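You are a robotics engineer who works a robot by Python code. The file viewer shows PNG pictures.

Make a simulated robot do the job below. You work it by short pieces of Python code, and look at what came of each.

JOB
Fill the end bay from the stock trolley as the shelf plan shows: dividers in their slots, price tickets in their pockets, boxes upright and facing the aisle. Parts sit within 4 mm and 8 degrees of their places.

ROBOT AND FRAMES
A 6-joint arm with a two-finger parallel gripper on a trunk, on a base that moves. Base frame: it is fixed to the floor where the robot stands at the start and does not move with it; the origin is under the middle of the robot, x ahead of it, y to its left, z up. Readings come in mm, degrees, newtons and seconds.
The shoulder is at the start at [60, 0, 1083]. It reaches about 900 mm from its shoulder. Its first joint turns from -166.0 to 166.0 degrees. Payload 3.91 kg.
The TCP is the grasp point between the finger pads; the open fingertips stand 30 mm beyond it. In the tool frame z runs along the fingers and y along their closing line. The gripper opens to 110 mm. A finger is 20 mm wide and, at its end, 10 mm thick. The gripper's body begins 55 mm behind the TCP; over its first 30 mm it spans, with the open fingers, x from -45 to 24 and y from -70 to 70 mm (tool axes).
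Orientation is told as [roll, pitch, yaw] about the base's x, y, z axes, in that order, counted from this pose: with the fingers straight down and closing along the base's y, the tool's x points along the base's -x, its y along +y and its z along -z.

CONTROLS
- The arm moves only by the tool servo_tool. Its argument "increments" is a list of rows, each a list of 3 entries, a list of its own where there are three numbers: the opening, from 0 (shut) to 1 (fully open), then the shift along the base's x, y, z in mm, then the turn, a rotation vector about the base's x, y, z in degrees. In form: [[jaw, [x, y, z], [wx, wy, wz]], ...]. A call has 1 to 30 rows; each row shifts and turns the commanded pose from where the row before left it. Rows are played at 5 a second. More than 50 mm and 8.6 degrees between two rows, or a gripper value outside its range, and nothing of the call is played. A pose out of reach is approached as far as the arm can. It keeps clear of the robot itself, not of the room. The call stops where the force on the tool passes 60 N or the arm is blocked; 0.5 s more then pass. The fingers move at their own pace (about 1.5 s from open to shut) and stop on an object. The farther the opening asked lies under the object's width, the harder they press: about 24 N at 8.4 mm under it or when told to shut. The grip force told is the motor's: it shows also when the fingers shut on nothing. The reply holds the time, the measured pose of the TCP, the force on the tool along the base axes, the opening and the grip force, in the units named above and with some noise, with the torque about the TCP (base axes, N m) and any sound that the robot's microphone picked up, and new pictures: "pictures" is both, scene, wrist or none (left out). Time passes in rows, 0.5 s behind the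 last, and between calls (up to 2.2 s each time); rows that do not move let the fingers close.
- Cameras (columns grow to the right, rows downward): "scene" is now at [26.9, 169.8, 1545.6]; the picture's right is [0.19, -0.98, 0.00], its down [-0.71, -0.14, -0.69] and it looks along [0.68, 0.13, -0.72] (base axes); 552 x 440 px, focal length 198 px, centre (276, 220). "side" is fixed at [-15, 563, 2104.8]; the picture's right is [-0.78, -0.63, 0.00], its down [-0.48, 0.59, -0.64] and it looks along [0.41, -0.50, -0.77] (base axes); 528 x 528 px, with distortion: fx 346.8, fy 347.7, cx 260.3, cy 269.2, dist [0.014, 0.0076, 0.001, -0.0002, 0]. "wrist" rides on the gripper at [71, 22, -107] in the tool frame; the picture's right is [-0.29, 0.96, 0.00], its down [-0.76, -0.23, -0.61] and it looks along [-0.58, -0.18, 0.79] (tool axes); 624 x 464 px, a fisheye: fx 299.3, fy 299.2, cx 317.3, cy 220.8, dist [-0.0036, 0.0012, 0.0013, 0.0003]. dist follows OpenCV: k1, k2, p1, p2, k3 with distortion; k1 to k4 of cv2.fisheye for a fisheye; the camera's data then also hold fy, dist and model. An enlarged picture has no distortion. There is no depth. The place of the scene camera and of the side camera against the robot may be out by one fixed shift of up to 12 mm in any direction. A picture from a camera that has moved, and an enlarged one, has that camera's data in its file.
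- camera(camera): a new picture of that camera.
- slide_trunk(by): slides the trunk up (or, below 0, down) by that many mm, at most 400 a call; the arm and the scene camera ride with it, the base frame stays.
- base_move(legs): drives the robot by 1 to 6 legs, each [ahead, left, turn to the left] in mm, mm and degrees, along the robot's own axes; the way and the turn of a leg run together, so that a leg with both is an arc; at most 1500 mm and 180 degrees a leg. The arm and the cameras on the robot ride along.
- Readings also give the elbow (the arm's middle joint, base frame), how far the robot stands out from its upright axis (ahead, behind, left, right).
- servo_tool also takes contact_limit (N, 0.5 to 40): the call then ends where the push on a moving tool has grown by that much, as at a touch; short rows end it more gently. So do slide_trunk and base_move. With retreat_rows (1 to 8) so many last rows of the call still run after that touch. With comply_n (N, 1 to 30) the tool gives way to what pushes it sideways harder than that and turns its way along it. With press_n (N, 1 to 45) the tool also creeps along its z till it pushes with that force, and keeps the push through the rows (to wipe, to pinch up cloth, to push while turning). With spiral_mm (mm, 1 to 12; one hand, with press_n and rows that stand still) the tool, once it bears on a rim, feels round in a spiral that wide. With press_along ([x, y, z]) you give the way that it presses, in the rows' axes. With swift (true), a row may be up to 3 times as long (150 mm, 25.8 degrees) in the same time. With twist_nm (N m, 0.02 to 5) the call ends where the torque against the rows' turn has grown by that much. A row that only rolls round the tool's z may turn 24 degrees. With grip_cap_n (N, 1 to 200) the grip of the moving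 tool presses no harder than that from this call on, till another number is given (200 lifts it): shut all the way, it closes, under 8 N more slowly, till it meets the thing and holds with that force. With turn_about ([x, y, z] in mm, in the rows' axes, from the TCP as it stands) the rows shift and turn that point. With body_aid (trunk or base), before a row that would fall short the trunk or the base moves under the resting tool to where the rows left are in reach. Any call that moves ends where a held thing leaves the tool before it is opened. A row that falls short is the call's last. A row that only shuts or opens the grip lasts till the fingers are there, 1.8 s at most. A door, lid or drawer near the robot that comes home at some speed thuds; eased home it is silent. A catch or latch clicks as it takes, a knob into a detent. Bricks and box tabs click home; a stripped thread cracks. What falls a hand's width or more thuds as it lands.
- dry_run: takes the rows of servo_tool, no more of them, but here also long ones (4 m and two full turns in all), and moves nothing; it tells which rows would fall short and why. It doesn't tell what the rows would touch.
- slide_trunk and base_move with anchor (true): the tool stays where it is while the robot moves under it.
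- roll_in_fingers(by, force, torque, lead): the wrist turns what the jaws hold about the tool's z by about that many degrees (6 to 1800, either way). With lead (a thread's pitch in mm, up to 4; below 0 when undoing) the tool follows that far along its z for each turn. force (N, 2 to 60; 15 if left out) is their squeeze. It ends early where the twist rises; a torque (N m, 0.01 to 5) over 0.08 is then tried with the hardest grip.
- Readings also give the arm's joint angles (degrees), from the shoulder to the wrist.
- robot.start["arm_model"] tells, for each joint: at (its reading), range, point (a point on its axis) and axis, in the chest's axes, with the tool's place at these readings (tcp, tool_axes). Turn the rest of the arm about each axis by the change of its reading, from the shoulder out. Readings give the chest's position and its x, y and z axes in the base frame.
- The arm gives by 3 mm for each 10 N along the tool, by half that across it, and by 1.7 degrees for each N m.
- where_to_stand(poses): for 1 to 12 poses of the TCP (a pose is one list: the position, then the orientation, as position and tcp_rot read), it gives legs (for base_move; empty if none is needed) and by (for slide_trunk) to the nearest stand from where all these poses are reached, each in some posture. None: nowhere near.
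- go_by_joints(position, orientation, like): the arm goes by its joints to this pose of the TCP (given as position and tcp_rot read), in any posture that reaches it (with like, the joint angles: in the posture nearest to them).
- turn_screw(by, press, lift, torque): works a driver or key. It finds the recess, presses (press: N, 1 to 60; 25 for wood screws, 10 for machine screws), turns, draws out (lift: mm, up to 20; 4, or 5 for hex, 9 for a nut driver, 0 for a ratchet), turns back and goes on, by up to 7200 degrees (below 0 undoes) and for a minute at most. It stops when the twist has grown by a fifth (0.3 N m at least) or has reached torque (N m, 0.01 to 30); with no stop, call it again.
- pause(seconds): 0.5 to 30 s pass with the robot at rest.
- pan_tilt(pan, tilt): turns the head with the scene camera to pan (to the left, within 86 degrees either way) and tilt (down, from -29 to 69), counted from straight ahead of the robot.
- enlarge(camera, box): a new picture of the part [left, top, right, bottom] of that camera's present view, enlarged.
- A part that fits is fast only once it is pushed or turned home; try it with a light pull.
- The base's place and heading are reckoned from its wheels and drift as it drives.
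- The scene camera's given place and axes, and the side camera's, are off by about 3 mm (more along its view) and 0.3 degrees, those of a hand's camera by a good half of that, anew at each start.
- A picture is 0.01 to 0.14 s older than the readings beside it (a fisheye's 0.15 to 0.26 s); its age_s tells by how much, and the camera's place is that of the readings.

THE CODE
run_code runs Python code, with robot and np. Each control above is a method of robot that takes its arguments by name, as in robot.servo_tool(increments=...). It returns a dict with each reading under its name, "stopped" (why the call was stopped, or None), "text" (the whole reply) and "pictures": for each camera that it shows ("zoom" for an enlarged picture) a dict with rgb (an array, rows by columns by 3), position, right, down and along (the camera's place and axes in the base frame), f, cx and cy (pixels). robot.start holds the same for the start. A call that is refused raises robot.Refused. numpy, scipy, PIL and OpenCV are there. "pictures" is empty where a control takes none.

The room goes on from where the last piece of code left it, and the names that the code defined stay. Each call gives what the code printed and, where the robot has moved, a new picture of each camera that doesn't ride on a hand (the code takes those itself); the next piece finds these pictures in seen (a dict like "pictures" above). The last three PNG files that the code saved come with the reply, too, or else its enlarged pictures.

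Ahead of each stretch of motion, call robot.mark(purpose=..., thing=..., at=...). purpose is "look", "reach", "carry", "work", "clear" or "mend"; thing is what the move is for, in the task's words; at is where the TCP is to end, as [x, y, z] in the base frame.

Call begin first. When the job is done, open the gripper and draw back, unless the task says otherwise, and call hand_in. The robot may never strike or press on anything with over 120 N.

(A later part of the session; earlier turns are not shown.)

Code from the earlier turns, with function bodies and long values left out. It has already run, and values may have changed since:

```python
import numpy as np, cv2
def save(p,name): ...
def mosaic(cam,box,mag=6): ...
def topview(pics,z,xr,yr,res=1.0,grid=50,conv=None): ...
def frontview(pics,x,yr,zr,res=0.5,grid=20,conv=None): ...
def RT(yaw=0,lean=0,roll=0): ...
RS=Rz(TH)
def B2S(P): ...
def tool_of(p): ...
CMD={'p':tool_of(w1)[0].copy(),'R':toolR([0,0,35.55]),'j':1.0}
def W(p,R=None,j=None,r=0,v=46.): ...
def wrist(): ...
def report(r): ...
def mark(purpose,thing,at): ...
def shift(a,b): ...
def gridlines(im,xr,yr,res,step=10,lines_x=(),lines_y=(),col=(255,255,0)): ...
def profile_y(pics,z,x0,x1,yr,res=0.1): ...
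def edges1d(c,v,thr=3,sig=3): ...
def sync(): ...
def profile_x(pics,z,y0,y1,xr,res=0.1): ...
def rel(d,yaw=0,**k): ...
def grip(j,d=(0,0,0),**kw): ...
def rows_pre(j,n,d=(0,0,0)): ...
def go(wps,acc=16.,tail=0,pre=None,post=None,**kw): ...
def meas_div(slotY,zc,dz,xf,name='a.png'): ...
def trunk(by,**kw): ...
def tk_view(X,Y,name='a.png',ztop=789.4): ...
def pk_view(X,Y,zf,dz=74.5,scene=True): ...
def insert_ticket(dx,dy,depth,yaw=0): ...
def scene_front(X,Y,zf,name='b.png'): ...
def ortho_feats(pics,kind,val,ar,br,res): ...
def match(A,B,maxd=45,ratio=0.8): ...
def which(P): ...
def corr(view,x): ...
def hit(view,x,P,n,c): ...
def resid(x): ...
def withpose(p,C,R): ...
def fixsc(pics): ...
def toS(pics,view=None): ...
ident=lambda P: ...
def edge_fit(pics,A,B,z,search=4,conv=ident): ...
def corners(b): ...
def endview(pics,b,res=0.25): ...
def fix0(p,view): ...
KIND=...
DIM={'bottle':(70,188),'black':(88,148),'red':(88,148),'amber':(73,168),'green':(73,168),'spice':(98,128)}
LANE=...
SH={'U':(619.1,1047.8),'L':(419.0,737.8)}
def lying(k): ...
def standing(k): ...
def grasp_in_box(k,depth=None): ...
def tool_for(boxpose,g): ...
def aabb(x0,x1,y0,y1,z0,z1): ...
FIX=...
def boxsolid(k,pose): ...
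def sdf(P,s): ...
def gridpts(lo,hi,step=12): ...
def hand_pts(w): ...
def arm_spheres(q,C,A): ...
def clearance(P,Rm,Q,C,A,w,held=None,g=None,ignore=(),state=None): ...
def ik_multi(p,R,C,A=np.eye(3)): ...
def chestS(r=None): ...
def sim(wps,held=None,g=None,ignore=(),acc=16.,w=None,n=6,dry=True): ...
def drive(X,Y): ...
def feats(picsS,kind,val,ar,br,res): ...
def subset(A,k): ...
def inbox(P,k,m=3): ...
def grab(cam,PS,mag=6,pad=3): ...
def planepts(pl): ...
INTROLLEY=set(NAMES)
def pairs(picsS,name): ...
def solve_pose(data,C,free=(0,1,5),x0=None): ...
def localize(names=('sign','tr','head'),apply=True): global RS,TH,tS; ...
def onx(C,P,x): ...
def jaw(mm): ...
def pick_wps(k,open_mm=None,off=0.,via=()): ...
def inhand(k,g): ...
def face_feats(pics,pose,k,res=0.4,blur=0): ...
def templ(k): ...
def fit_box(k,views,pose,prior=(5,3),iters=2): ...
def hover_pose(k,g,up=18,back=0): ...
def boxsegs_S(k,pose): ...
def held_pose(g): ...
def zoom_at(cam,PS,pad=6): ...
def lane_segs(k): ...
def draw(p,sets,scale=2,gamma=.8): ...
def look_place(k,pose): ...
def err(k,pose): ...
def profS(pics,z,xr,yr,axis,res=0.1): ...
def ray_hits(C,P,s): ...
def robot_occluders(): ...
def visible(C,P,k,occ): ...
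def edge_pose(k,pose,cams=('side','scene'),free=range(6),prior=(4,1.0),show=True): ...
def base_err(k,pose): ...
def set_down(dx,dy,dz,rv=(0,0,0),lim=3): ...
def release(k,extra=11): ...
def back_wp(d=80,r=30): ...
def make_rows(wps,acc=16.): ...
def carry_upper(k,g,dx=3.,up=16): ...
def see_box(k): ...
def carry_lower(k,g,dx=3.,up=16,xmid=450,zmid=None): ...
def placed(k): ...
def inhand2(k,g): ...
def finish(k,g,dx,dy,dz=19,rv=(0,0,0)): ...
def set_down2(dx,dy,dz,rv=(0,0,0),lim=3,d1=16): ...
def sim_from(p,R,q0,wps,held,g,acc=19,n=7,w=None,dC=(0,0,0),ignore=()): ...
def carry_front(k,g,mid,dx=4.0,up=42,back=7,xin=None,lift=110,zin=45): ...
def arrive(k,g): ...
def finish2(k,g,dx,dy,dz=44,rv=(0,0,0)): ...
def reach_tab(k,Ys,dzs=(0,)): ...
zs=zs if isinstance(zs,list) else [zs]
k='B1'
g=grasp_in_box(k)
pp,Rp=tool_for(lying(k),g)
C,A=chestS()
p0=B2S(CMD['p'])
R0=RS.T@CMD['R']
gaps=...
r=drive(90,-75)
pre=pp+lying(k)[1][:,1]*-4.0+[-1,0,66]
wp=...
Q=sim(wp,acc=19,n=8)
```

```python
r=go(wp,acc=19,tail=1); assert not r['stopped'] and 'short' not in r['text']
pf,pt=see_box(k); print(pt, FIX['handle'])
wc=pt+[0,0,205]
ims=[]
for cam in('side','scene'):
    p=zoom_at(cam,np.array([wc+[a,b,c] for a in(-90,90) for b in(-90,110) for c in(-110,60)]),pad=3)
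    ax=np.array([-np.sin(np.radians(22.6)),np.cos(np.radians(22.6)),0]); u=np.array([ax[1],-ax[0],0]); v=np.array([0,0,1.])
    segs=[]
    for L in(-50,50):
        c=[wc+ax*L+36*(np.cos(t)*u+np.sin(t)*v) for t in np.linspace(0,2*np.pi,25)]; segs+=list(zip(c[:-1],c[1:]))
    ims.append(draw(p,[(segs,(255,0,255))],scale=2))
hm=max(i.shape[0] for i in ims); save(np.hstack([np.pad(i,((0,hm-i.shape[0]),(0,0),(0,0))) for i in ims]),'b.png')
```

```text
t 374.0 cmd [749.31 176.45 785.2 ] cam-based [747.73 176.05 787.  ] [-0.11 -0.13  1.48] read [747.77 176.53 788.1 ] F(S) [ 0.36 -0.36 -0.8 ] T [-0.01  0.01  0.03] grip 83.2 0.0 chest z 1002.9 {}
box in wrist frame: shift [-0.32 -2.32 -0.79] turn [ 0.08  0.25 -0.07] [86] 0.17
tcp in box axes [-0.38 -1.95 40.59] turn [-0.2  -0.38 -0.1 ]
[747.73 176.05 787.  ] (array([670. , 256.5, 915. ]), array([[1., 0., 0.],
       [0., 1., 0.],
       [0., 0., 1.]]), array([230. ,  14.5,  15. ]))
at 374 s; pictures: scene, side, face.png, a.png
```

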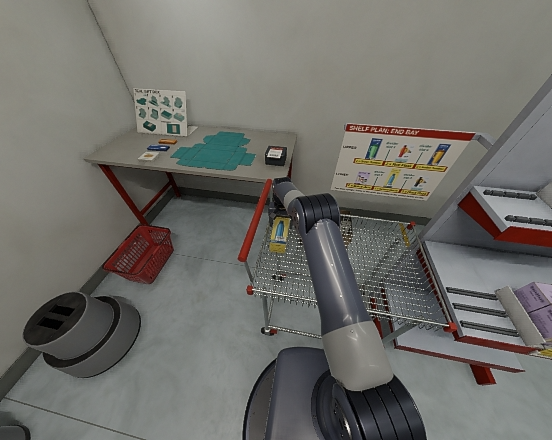

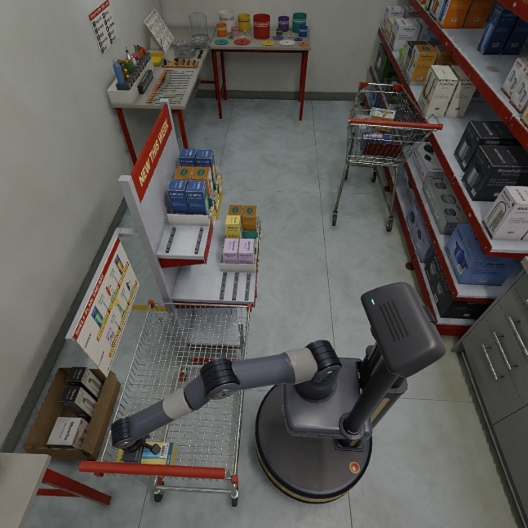

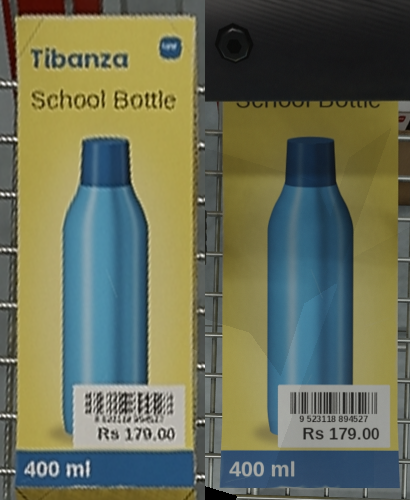

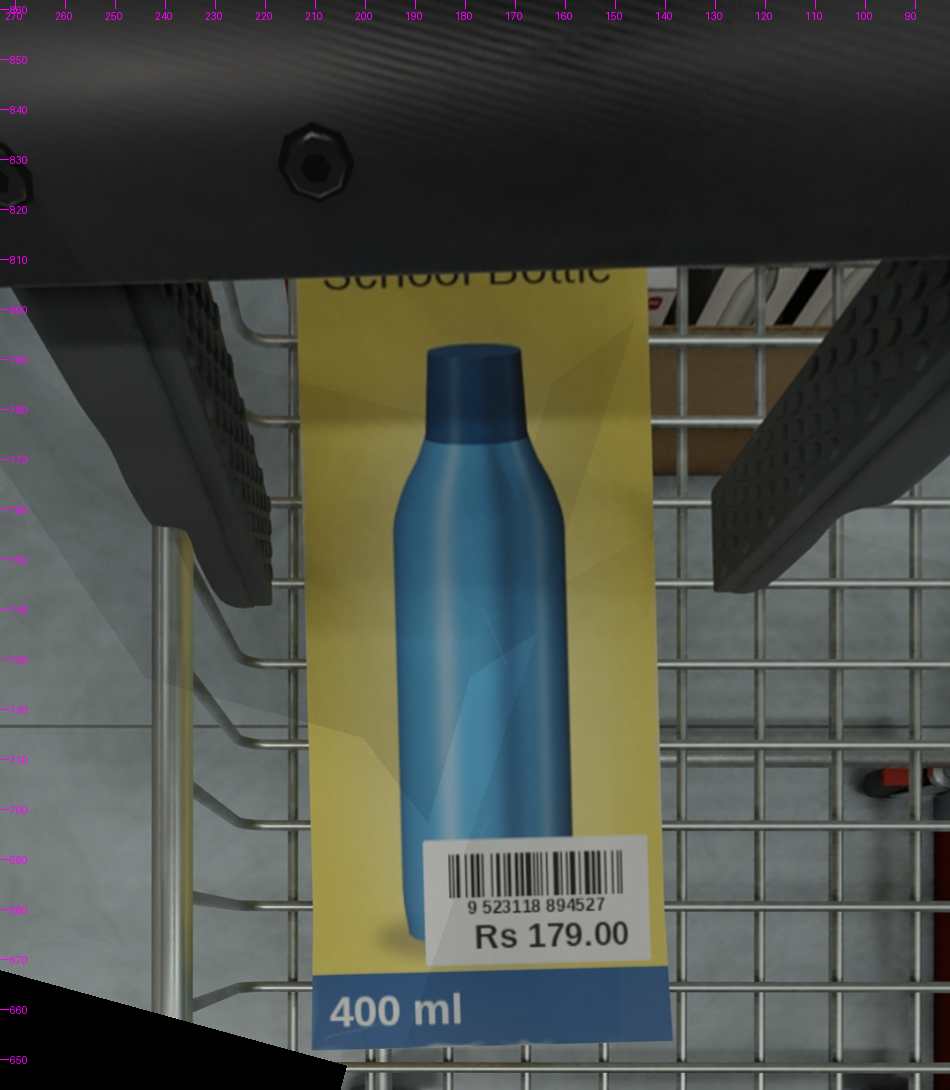

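```python
print([i.shape for i in ims])
im=np.hstack([np.pad(i,((0,hm-i.shape[0]),(0,0),(0,0))) for i in ims]); save(cv2.resize(im,None,fx=.7,fy=.7,interpolation=cv2.INTER_AREA),'c.png')
```

```text
[(1056, 1056, 3), (880, 1104, 3)]
at 374 s; pictures: c.png
```

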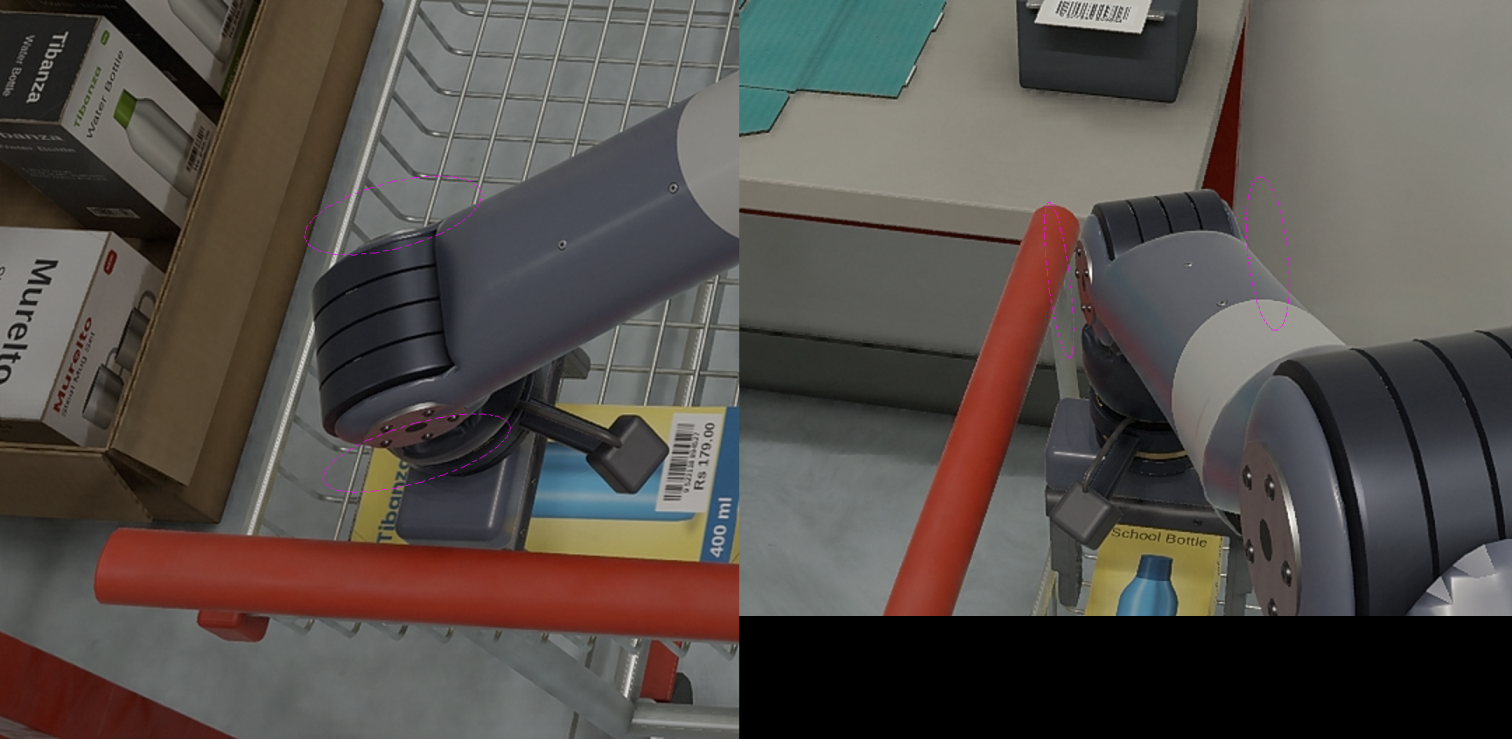

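```python
p0=B2S(CMD['p']); Rn=RS.T@CMD['R']; d=np.array([1.2,-1.0,0])
wp=[W(p0+d+[0,0,-9],Rn,r=3,v=12),W(p0+d+[0,0,-68],Rn,v=14)]
r=go(wp,acc=7); assert not r['stopped']
pt,Rt=tool_of(wrist()); print('tcp in box axes',pf[1].T@(B2S(pt)-pf[0]))
r=grip(0)
g=inhand2(k,g); INTROLLEY.discard(k)
C,A=chestS(); YB=-285; DY=YB-C[1]
p0=B2S(CMD['p']); R0=RS.T@CMD['R']; ph,Rh=hover_pose(k,g,up=42,back=7); ph=ph+[4,0,0]; print(ph)
pre=np.array([388,ph[1],ph[2]+140])
wp=[W(p0+[0,-8,55],R0,r=22,v=30),W(p0+[-45,-110,125],RT(0,3),r=70,v=48.5),W((520,-200,975),RT(0,24),r=130,v=48.5),W(pre-[0,DY,0],Rh,v=48.5)]
Q=sim(wp,held=k,g=g,acc=19,n=8)
for f in (.25,.5,.75,1):
    print(f,clearance((pre-[0,DY*(1-f),0])[None],Rh[None],Q[-1:],C+[0,DY*f,0],A,np.array([70.]),k,g,())[:3])
Q2=sim_from(pre,Rh,Q[-1],[W(ph+[-18,0,45],Rh,r=25,v=40),W(ph,Rh,v=30)],k,g,dC=(0,DY,0),n=8)
Q3=sim_from(ph,Rh,Q2[-1],[W(ph+[7,0,-16],Rh,r=4,v=5),W(ph+[7,0,-41],Rh,v=5)],k,g,dC=(0,DY,0),n=10,acc=4)
```

```text
t 375.7 cmd [750.51 175.45 717.2 ] cam-based [749.61 175.73 717.93] [-0.2   0.04  1.48] read [750.79 176.17 718.5 ] F(S) [0.   0.36 0.5 ] T [0.   0.   0.01] grip 83.2 0.0 chest z 1002.9 {}
tcp in box axes [  1.8   -2.43 -28.47]
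t 376.9 cmd [750.51 175.45 717.2 ] cam-based [749.79 176.07 719.15] [-0.02 -0.12  1.44] read [749.2  175.43 718.8 ] F(S) [-0.92 -0.82  0.1 ] T [-0.06 -0.19 -0.05] grip 70.1 23.5 chest z 1002.9 {'mean force': [-0.11, -0.03, 0.26]}
in hand: matches [53] err 0.21 grasp point in box [  1.17  -0.26 -27.31] (planned [  2.   0. -28.] ) turn [-0. -0. -0.]
[ 446.61 -844.5   874.97]
24 rows; q end [  86.   58.    0.   65.   92.   87. -123.    0.] 
  min [ -23.   12.    0.   33.   -2.   33. -127.    0.] max [ 86.  81.   0. 113.  92.  87.  21.   0.] step [10.  7.  0. 10. 14.  8. 19.]
  gaps [(('arm', 'handle'), (16.9, 0)), (('body', 'rimL'), (23.2, 0)), (('box', 'rimL'), (23.4, 0)), (('box', 'post2'), (24.1, 0)), (('camera', 'handle'), (34.4, 2)), (('body', 'handle'), (36.9, 3)), (('box', 'rimB'), (42.7, 1)), (('fingers', 'rimL'), (45.8, 0))]
   every row is in reach
0.25 [(('box', 'B4'), (54.0, 0)), (('box', 'F6'), (84.2, 0)), (('box', 'F3'), (109.8, 0))]
0.5 [(('box', 'B4'), (54.0, 0)), (('box', 'F3'), (73.9, 0)), (('box', 'F6'), (84.2, 0))]
0.75 [(('box', 'B4'), (54.0, 0)), (('box', 'F3'), (64.6, 0)), (('box', 'F6'), (84.2, 0))]
1 [(('box', 'B2'), (53.3, 0)), (('box', 'F3'), (64.6, 0)), (('box', 'B4'), (64.9, 0))]
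7 rows; q end [  80.   75.    0.   59.   96.   83. -134.    0.] 
  min [  80.   58.    0.   59.   92.   83. -134.    0.] max [  86.   75.    0.   65.   96.   87. -123.    0.] step [1. 4. 0. 1. 1. 1. 3.]
  gaps [(('box', 'F3'), (6.0, 7)), (('box', 'Ltick1'), (18.3, 7)), (('fingers', 'F3'), (20.7, 7)), (('fingers', 'B4'), (21.0, 7)), (('box', 'Ldiv1'), (22.5, 7)), (('box', 'Ldiv2'), (23.5, 6)), (('fingers', 'B2'), (26.0, 6)), (('box', 'Lcomb'), (30.0, 7))]
10 rows; q end [  80.   80.    0.   55.   97.   83. -136.    0.] 
  min [  80.   75.    0.   55.   96.   83. -136.    0.] max [  80.   80.    0.   59.   97.   83. -134.    0.] step [0. 1. 0. 0. 0. 0. 0.]
  gaps [(('box', 'F3'), (-1.0, 5)), (('box', 'Lboard'), (1.0, 10)), (('box', 'Lcomb'), (7.3, 10)), (('fingers', 'F3'), (13.7, 10)), (('body', 'Ldiv1'), (17.4, 10)), (('body', 'Ldiv2'), (17.8, 10)), (('box', 'Ltick1'), (18.1, 1)), (('box', 'Lfascia'), (19.3, 10)), (('fingers', 'B4'), (21.0, 10)), (('box', 'Ldiv1'), (22.5, 10))]
at 377 s; pictures: scene, side, face.png
```

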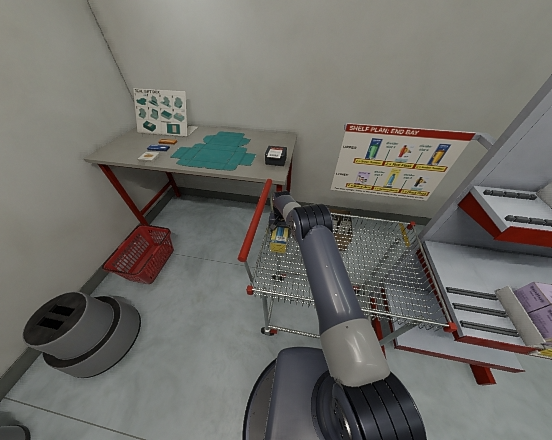

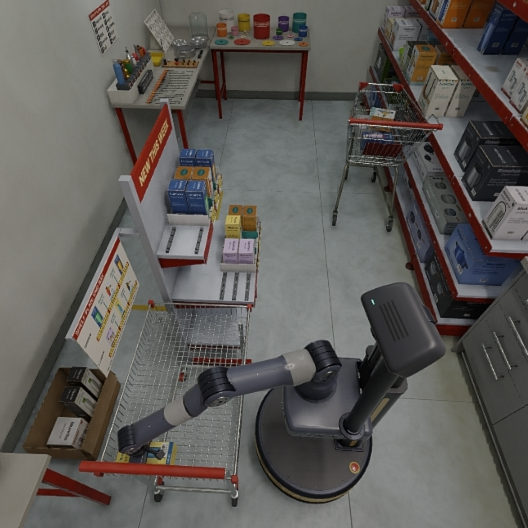

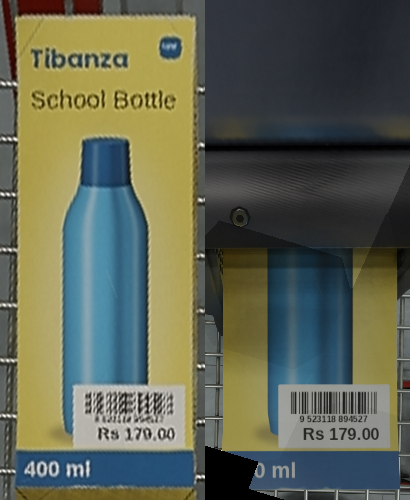

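```python
mark('carry','School Bottle box',hover_pose(k,g,up=0)[0])
r=go(wp,acc=19); assert not r['stopped'] and 'short' not in r['text']
r=drive(90,YB); assert not r['stopped']
pics,data=localize()
print(B2S(CMD['p']), base_err(k,held_pose(g)))
assert abs(B2S(CMD['p'])[1]-ph[1])<25
ph2=ph+[1,1,-1]
wp=[W(ph2+[-18,0,55],Rh,r=25,v=40),W(ph2,Rh,v=30)]
Q=sim(wp,held=k,g=g,acc=16,n=6)
r=go(wp,tail=1); assert not r['stopped']
e0,e1=arrive(k,g)
s,y=LANE[KIND[k]]; xc,zf=SH[s]
Wm=toS(mosaic('wrist',[40,0,624,330],mag=3)); print('wrist camera at',Wm[0]['position'])
save(frontview(Wm,xc,(y-90,y+90),(zf-10,zf+90),res=0.2,grid=10,conv=ident),'a.png')
```

```text
t 382.6 cmd [ 388.   -632.78 1014.97] cam-based [ 386.21 -631.08 1016.08] [-31.18 -89.77  31.01] read [ 385.51 -632.25 1015.7 ] F(S) [ 0.72 -0.01 -1.7 ] T [-0.01  0.02  0.02] grip 70.1 23.7 chest z 1003.6 {}
matches {'sign': 745, 'tr': 0, 'head': 32} planar [ 0.59 -1.95  0.    0.    0.    0.11] 0.05 6dof [ 0.49 -1.68  0.33 -0.01  0.02  0.1 ] 0.05
base now at [  90.81 -287.26 1004.5 ] heading -0.36458058370094754
[ 387.83 -843.51 1014.82] (array([-62.33,   0.84, 181.8 ]), array([-0.09,  0.33, -0.01]))
7 rows; q end [  80.   75.    0.   59.   97.   83. -135.    0.] 
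  min [  80.   58.    0.   59.   92.   83. -135.    0.] max [  86.   75.    0.   65.   97.   87. -123.    0.] step [2. 4. 0. 2. 1. 1. 3.]
  gaps [(('box', 'F3'), (5.0, 7)), (('box', 'Ltick1'), (18.6, 7)), (('fingers', 'F3'), (19.7, 7)), (('box', 'Ldiv1'), (21.5, 6)), (('box', 'Ldiv2'), (24.5, 6)), (('box', 'Lcomb'), (29.0, 7))]
   every row is in reach
t 386.7 cmd [ 447.61 -843.5   873.97] cam-based [ 449.87 -842.58  873.98] [ 147.38  -89.8  -147.47] read [ 450.62 -841.44  875.  ] F(S) [ 0.19  0.11 -1.1 ] T [-0.01 -0.02  0.02] grip 70.1 24.0 chest z 1004.5 {}
arm-based (array([ 0.55,  2.08, 41.03]), array([ 0.11, -0.17, -0.08]))
edge fit: points [365, 112] shift [0.38 0.   1.32 0.   0.15 0.41]
edges (array([-3.32,  2.08, 37.85]), array([ 0.11, -0.02,  0.32]))
wrist camera at [ 343.12 -820.29  802.7 ]
at 387 s; pictures: scene, side, fit.png, a.png
```

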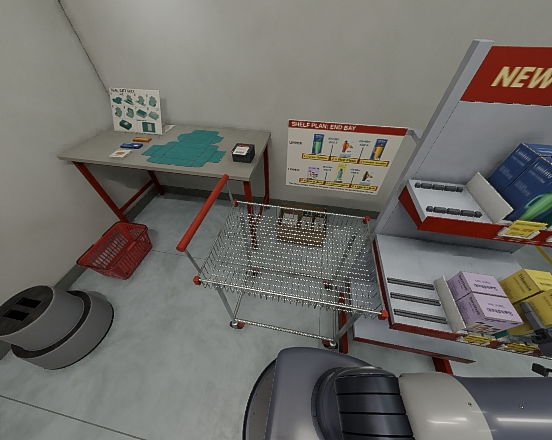

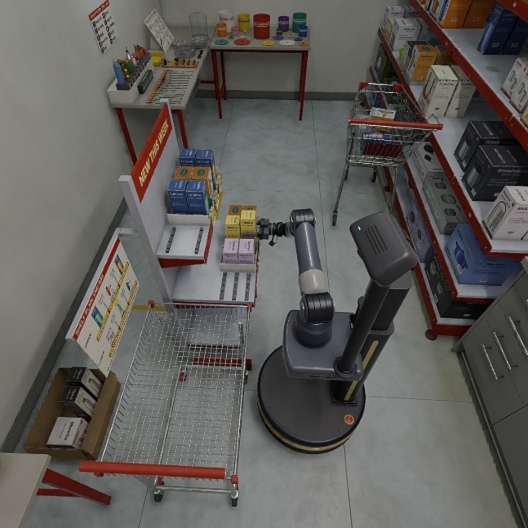

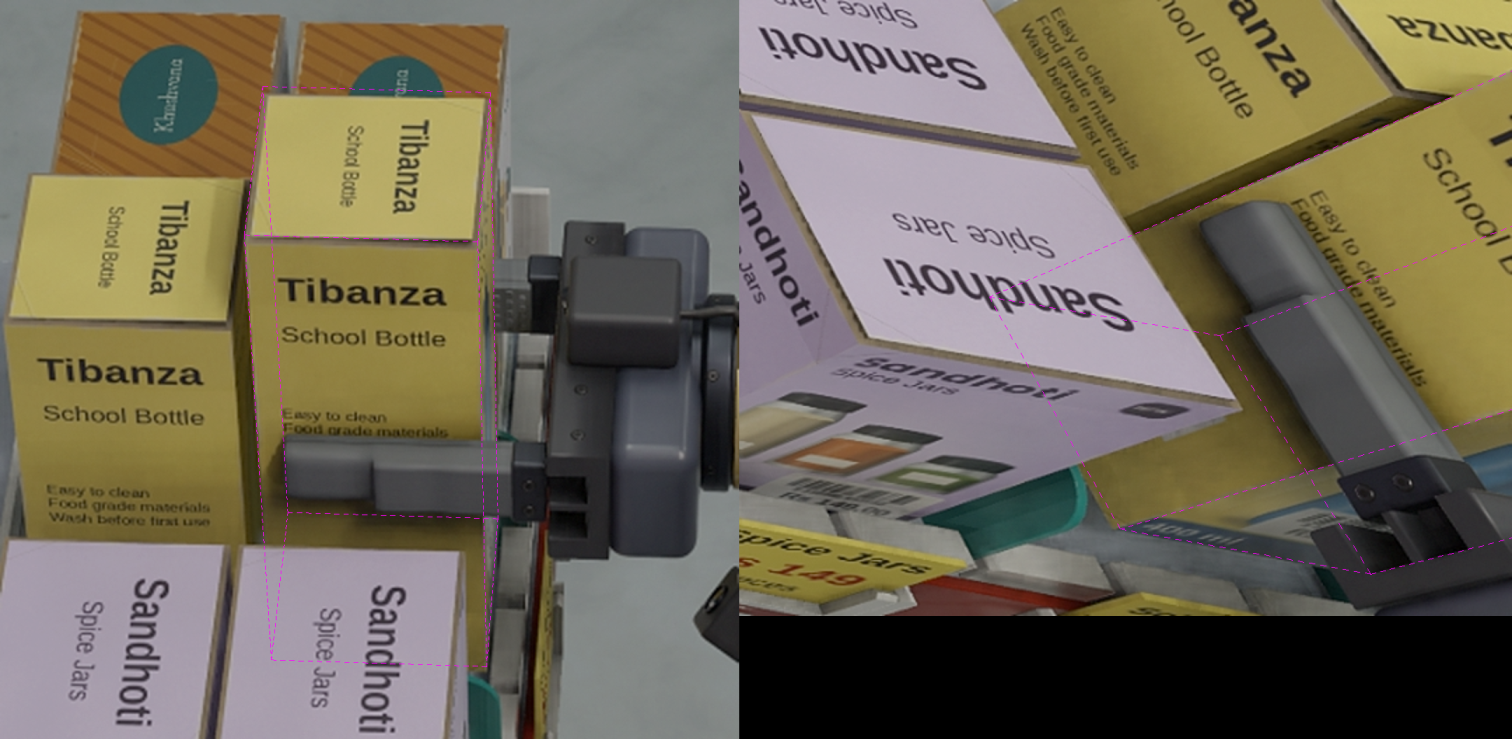

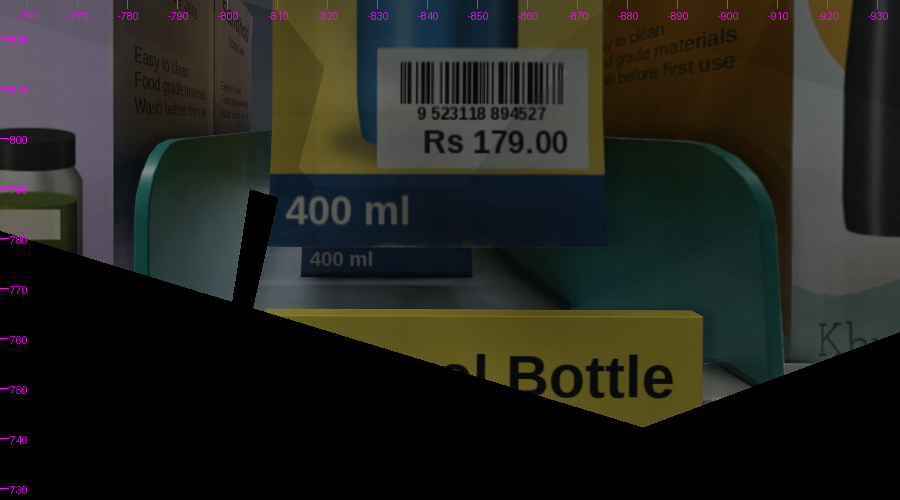

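```python
ok=finish2(k,g,3.0,-1.5,44)
```

```text
stopped: stopped in row 11: the force on the tool changed by as much as was asked; the commanded pose now lies on the row's line, as far along as the tool got
t 389.4 cmd [ 450.61 -845.    837.11] cam-based [ 451.61 -844.55  837.11] [-173.4   -89.63  173.39] read [ 450.68 -845.46  838.6 ] F(S) [-0.36 -0.36  0.6 ] T [-0.    0.01  0.03] grip 70.1 24.1 chest z 1004.5 {}
arm-based (array([ 2.61, -0.12,  4.19]), array([-0.04, -0.37, -0.01]))
edge fit: points [314, 115] shift [-1.41  0.    0.82  0.    0.07  0.33]
edges (array([-0.92, -0.19, -1.45]), array([-0.04, -0.3 ,  0.32]))
ok True
at 389 s; pictures: scene, side, fit.png
```

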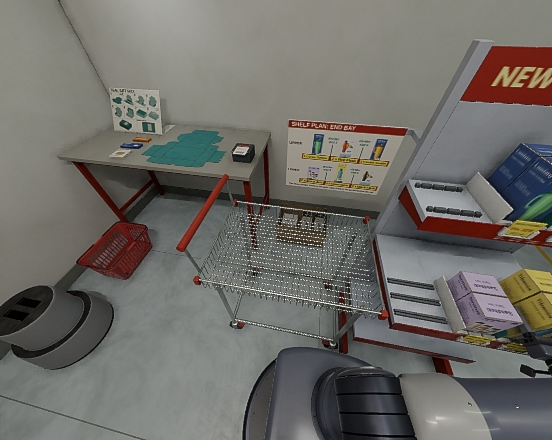

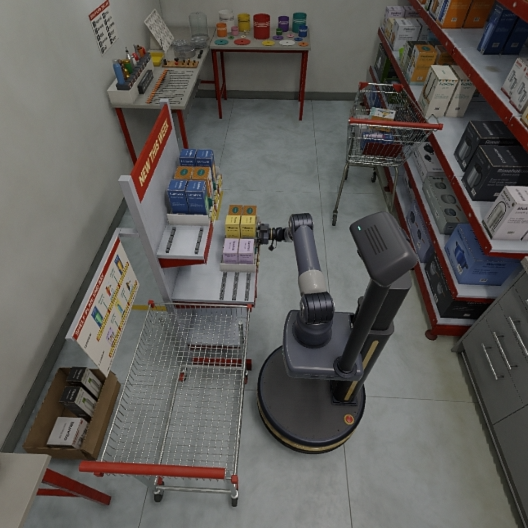

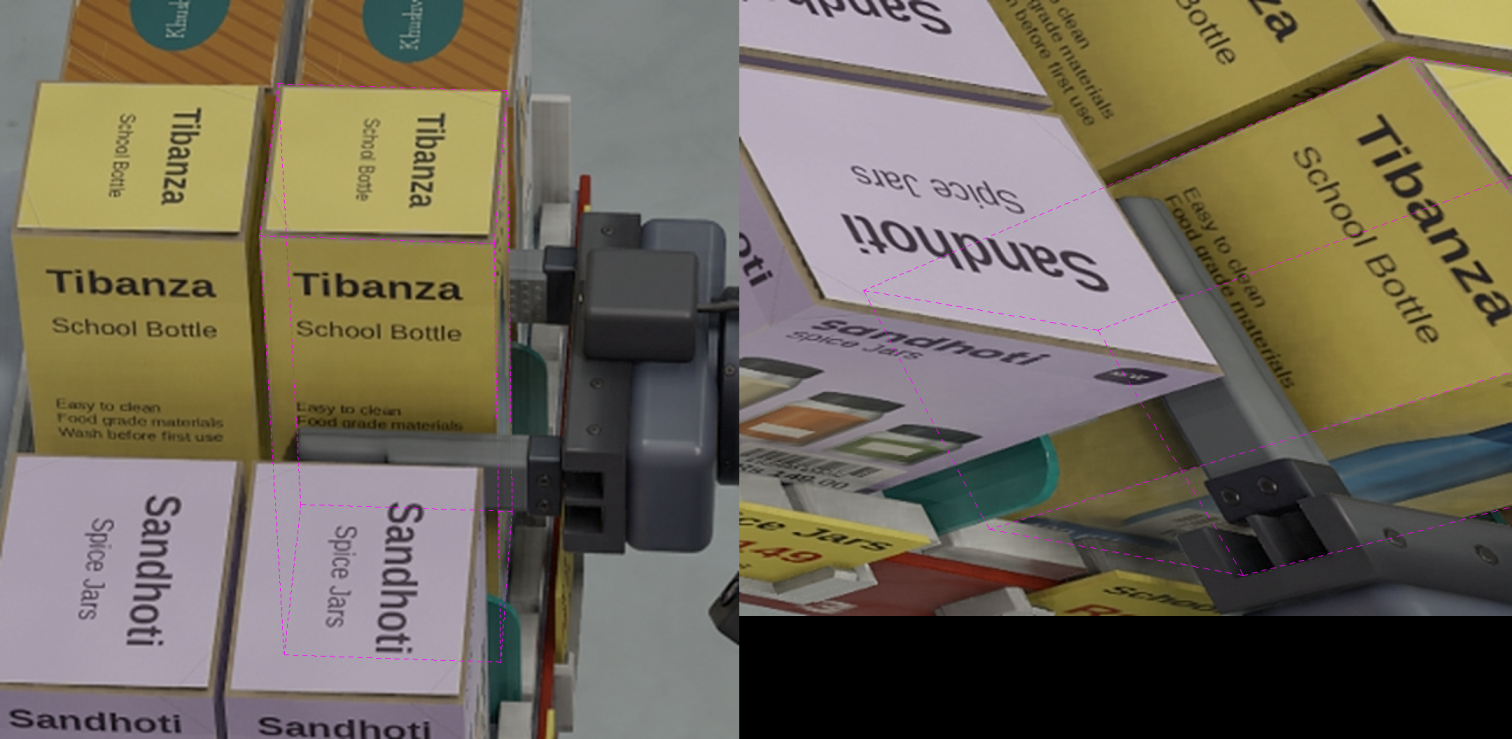

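```python
r=release(k)
p0=B2S(CMD['p']); R0=RS.T@CMD['R']
wp=[W(p0+[-95,0,0],R0,r=25,v=32),W(p0+[-185,0,45],R0,j=1.0,v=40)]
Q=sim(wp,n=5)
mark('clear','School Bottle box',wp[-1]['p'])
r=go(wp,tail=2); assert not r['stopped']
for kk in ['F2','B5','F1','B6','F4','B3','F6','B4','F3','B1','F5','B2']:
    st=standing(kk)
    import io,contextlib
    with contextlib.redirect_stdout(io.StringIO()):
        pe=edge_pose(kk,(st[0]+[0,0.5,-2.3],st[1]),cams=('side','scene') if KIND[kk] in('green','spice','bottle') else ('side',),free=(0,1,5),prior=(4,1),show=False)
    e=base_err(kk,pe); print(kk,KIND[kk],e[0][:2].round(1),'yaw',round(e[1][2],1))
z=zoom_at('side',np.array([[x,y,z] for x in(380,790) for y in(-1040,-650) for z in(730,1230)]),pad=3); save(cv2.resize(z['rgb'],None,fx=1.8,fy=1.8,interpolation=cv2.INTER_CUBIC),'a.png')
wr=robot.camera(camera='wrist')['pictures']['wrist']; save(cv2.resize(wr['rgb'][::-1,::-1].copy(),None,fx=1.8,fy=1.8,interpolation=cv2.INTER_CUBIC),'b.png')
```

```text
t 389.9 cmd [ 450.61 -845.    837.11] cam-based [ 451.44 -844.48  837.4 ] [ 179.63  -89.63 -179.64] read [ 450.54 -845.49  838.8 ] F(S) [-0.6   0.89 -0.3 ] T [ 0.04  0.04 -0.01] grip 81.2 0.1 chest z 1004.6 {'mean force': [0.31, 0.37, -0.35]}
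8 rows; q end [  99.   74.    0.   60.   84.   97. -134.    0.] 
  min [  80.   74.    0.   56.   84.   83. -137.    0.] max [  99.   80.    0.   60.   97.   97. -134.    0.] step [3. 2. 0. 1. 2. 2. 1.]
  gaps [(('fingers', 'B1'), (5.0, 2)), (('fingers', 'B4'), (16.0, 0)), (('fingers', 'F3'), (17.4, 0)), (('fingers', 'B2'), (20.0, 2)), (('body', 'Ldiv1'), (21.6, 0))]
   every row is in reach
t 392.1 cmd [ 265.61 -845.    882.11] cam-based [ 267.12 -846.64  881.53] [ 157.28  -89.6  -157.46] read [ 266.48 -845.97  881.8 ] F(S) [-0.03 -0.22 -1.4 ] T [ 0.01  0.04 -0.01] grip 109.9 0.1 chest z 1004.6 {'mean force': [-0.07, 0.27, 0.26]}
F2 green [ 0.2 -0.9] yaw -0.3
B5 green [-1.9  2.7] yaw -0.2
F1 red [-3.2 -0. ] yaw 0.2
B6 red [-1.7 -1.5] yaw 0.3
F4 amber [-0.4  1. ] yaw 0.3
B3 amber [-0.2  2.1] yaw 0.3
F6 spice [0.7 1.2] yaw 0.6
B4 spice [-0.1  0.9] yaw 0.2
F3 bottle [-0.4  1.1] yaw 0.0
B1 bottle [-0.9 -0.1] yaw 0.2
F5 black [ 0.7 -0.2] yaw 0.4
B2 black [2.5 1.9] yaw 0.6
at 392 s; pictures: scene, side, a.png, b.png
```

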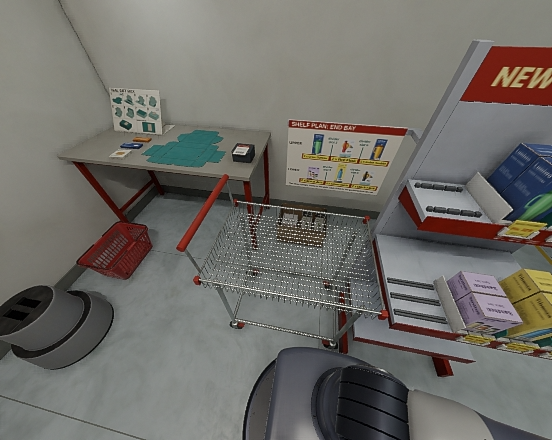

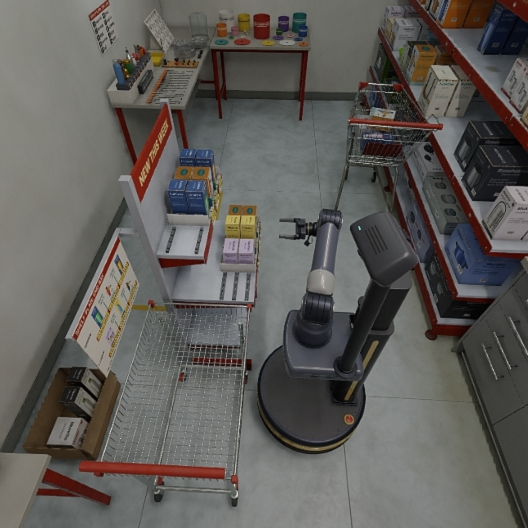

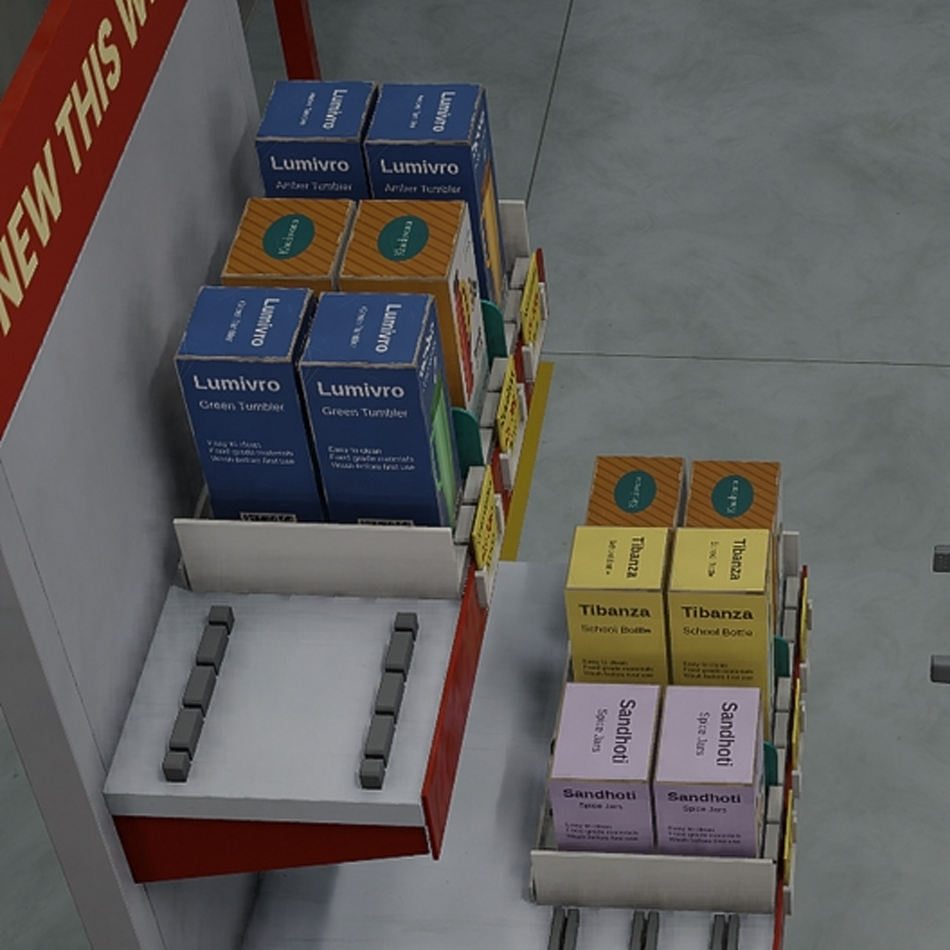

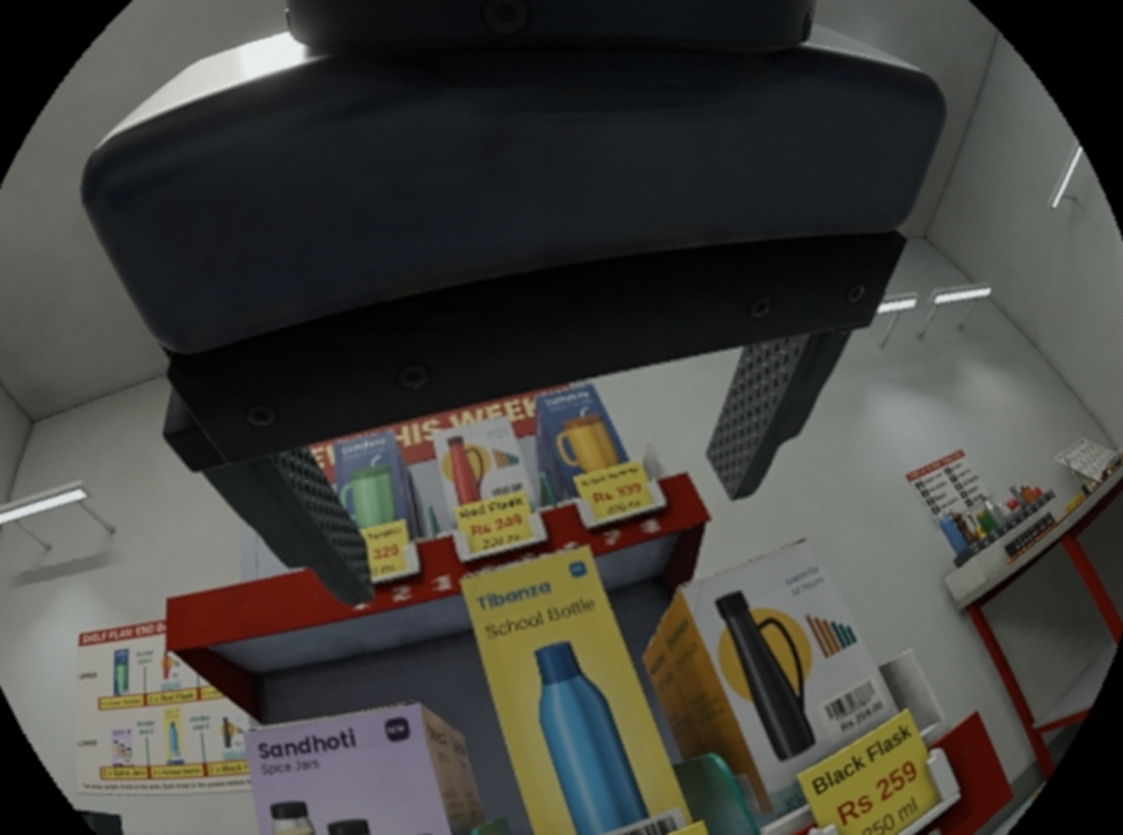

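```python
rowsim=[]
for kinds in (['green','red','amber'],['spice','bottle','black']):
    ims=[]
    for kd in kinds:
        s,y=LANE[kd]; xc,zf=SH[s]; Wd_,H=DIM[kd]; zt=zf+H-2.3
        z=zoom_at('side',np.array([[x,yy,zt] for x in(xc-10,xc+165) for yy in(y-60,y+60)]),pad=3)
        im=topview([z],zt,(xc-10,xc+165),(y-60,y+60),res=0.25,grid=10,conv=ident).copy()
        for x0 in(3.3,78.3):
            cv2.rectangle(im,(int((60-Wd_/2)/.25),int((165-x0-72)/.25)),(int((60+Wd_/2)/.25),int((165-x0)/.25)),(0,255,255),1)
        ims.append(im)
    h=min(i.shape[0] for i in ims); rowsim.append(np.hstack([i[:h] for i in ims]))
save(rowsim[0],'a.png'); save(rowsim[1],'b.png')
```

```text
at 392 s; pictures: a.png, b.png
```

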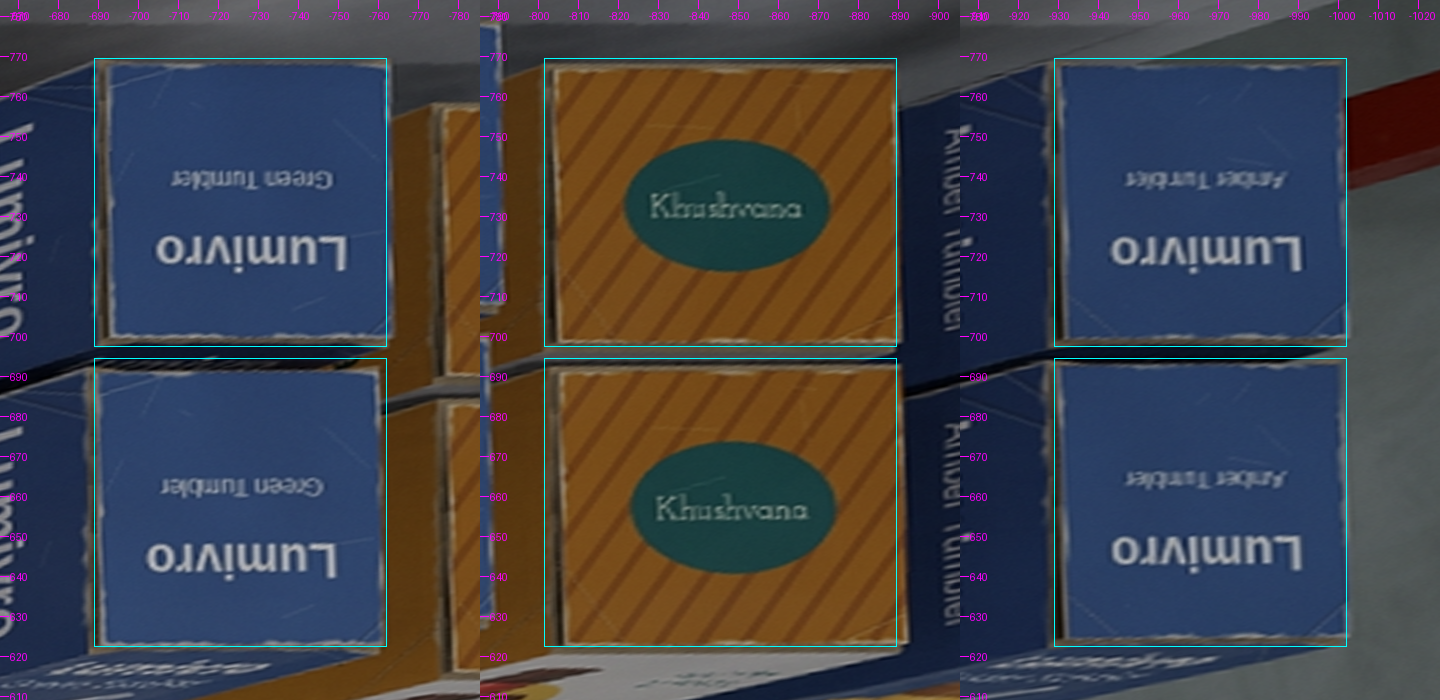

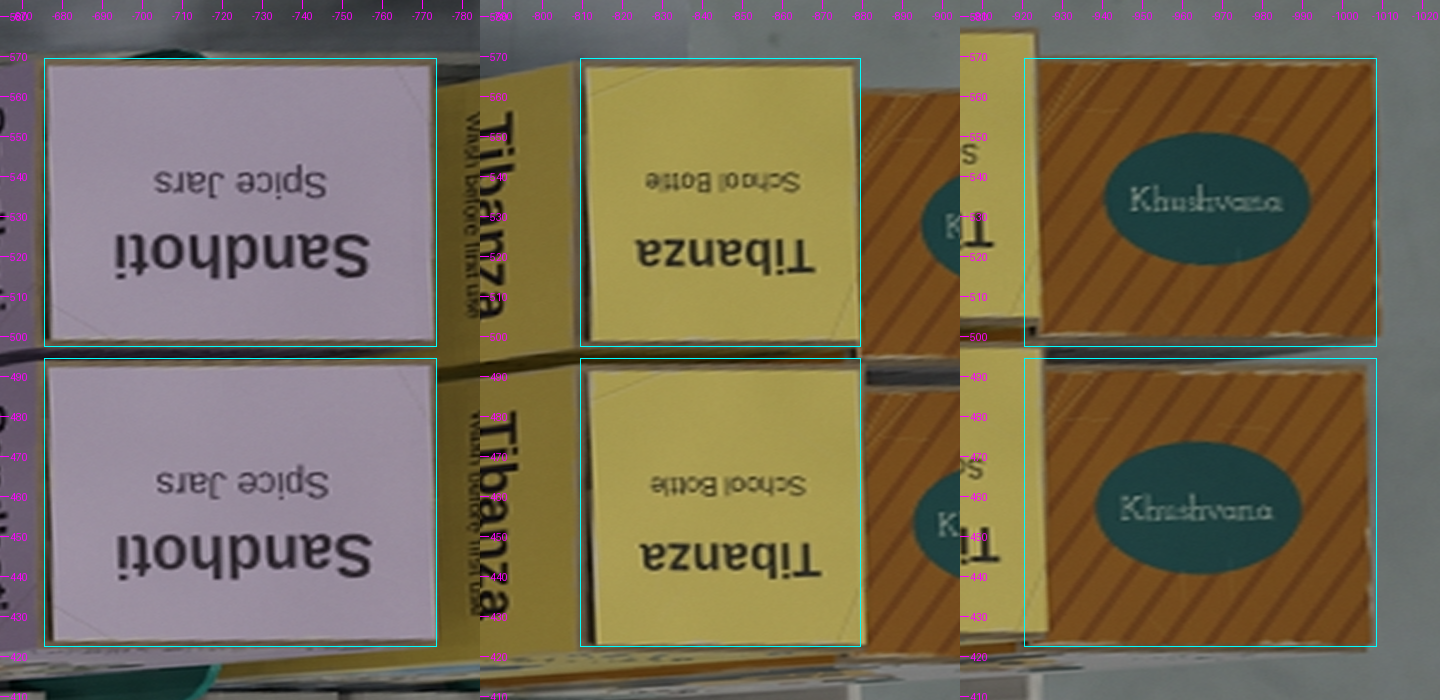

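```python
Wm=toS(mosaic('wrist',[100,0,560,280],mag=4)); print(Wm[0]['position'])
a=frontview(Wm,619.1+4,(-1050,-640),(1000,1230),res=0.3,grid=20,conv=ident)
b=frontview(Wm,419+4,(-1050,-640),(720,940),res=0.3,grid=20,conv=ident)
save(a,'a.png'); save(b,'b.png')
z=zoom_at('scene',np.array([[x,y,z] for x in(395,425) for y in(-860,-660) for z in(700,800)]),pad=3); save(cv2.resize(z['rgb'],None,fx=1.6,fy=1.6,interpolation=cv2.INTER_CUBIC),'c.png')
```

```text
[ 160.65 -824.13  809.9 ]
at 392 s; pictures: a.png, b.png, c.png
```

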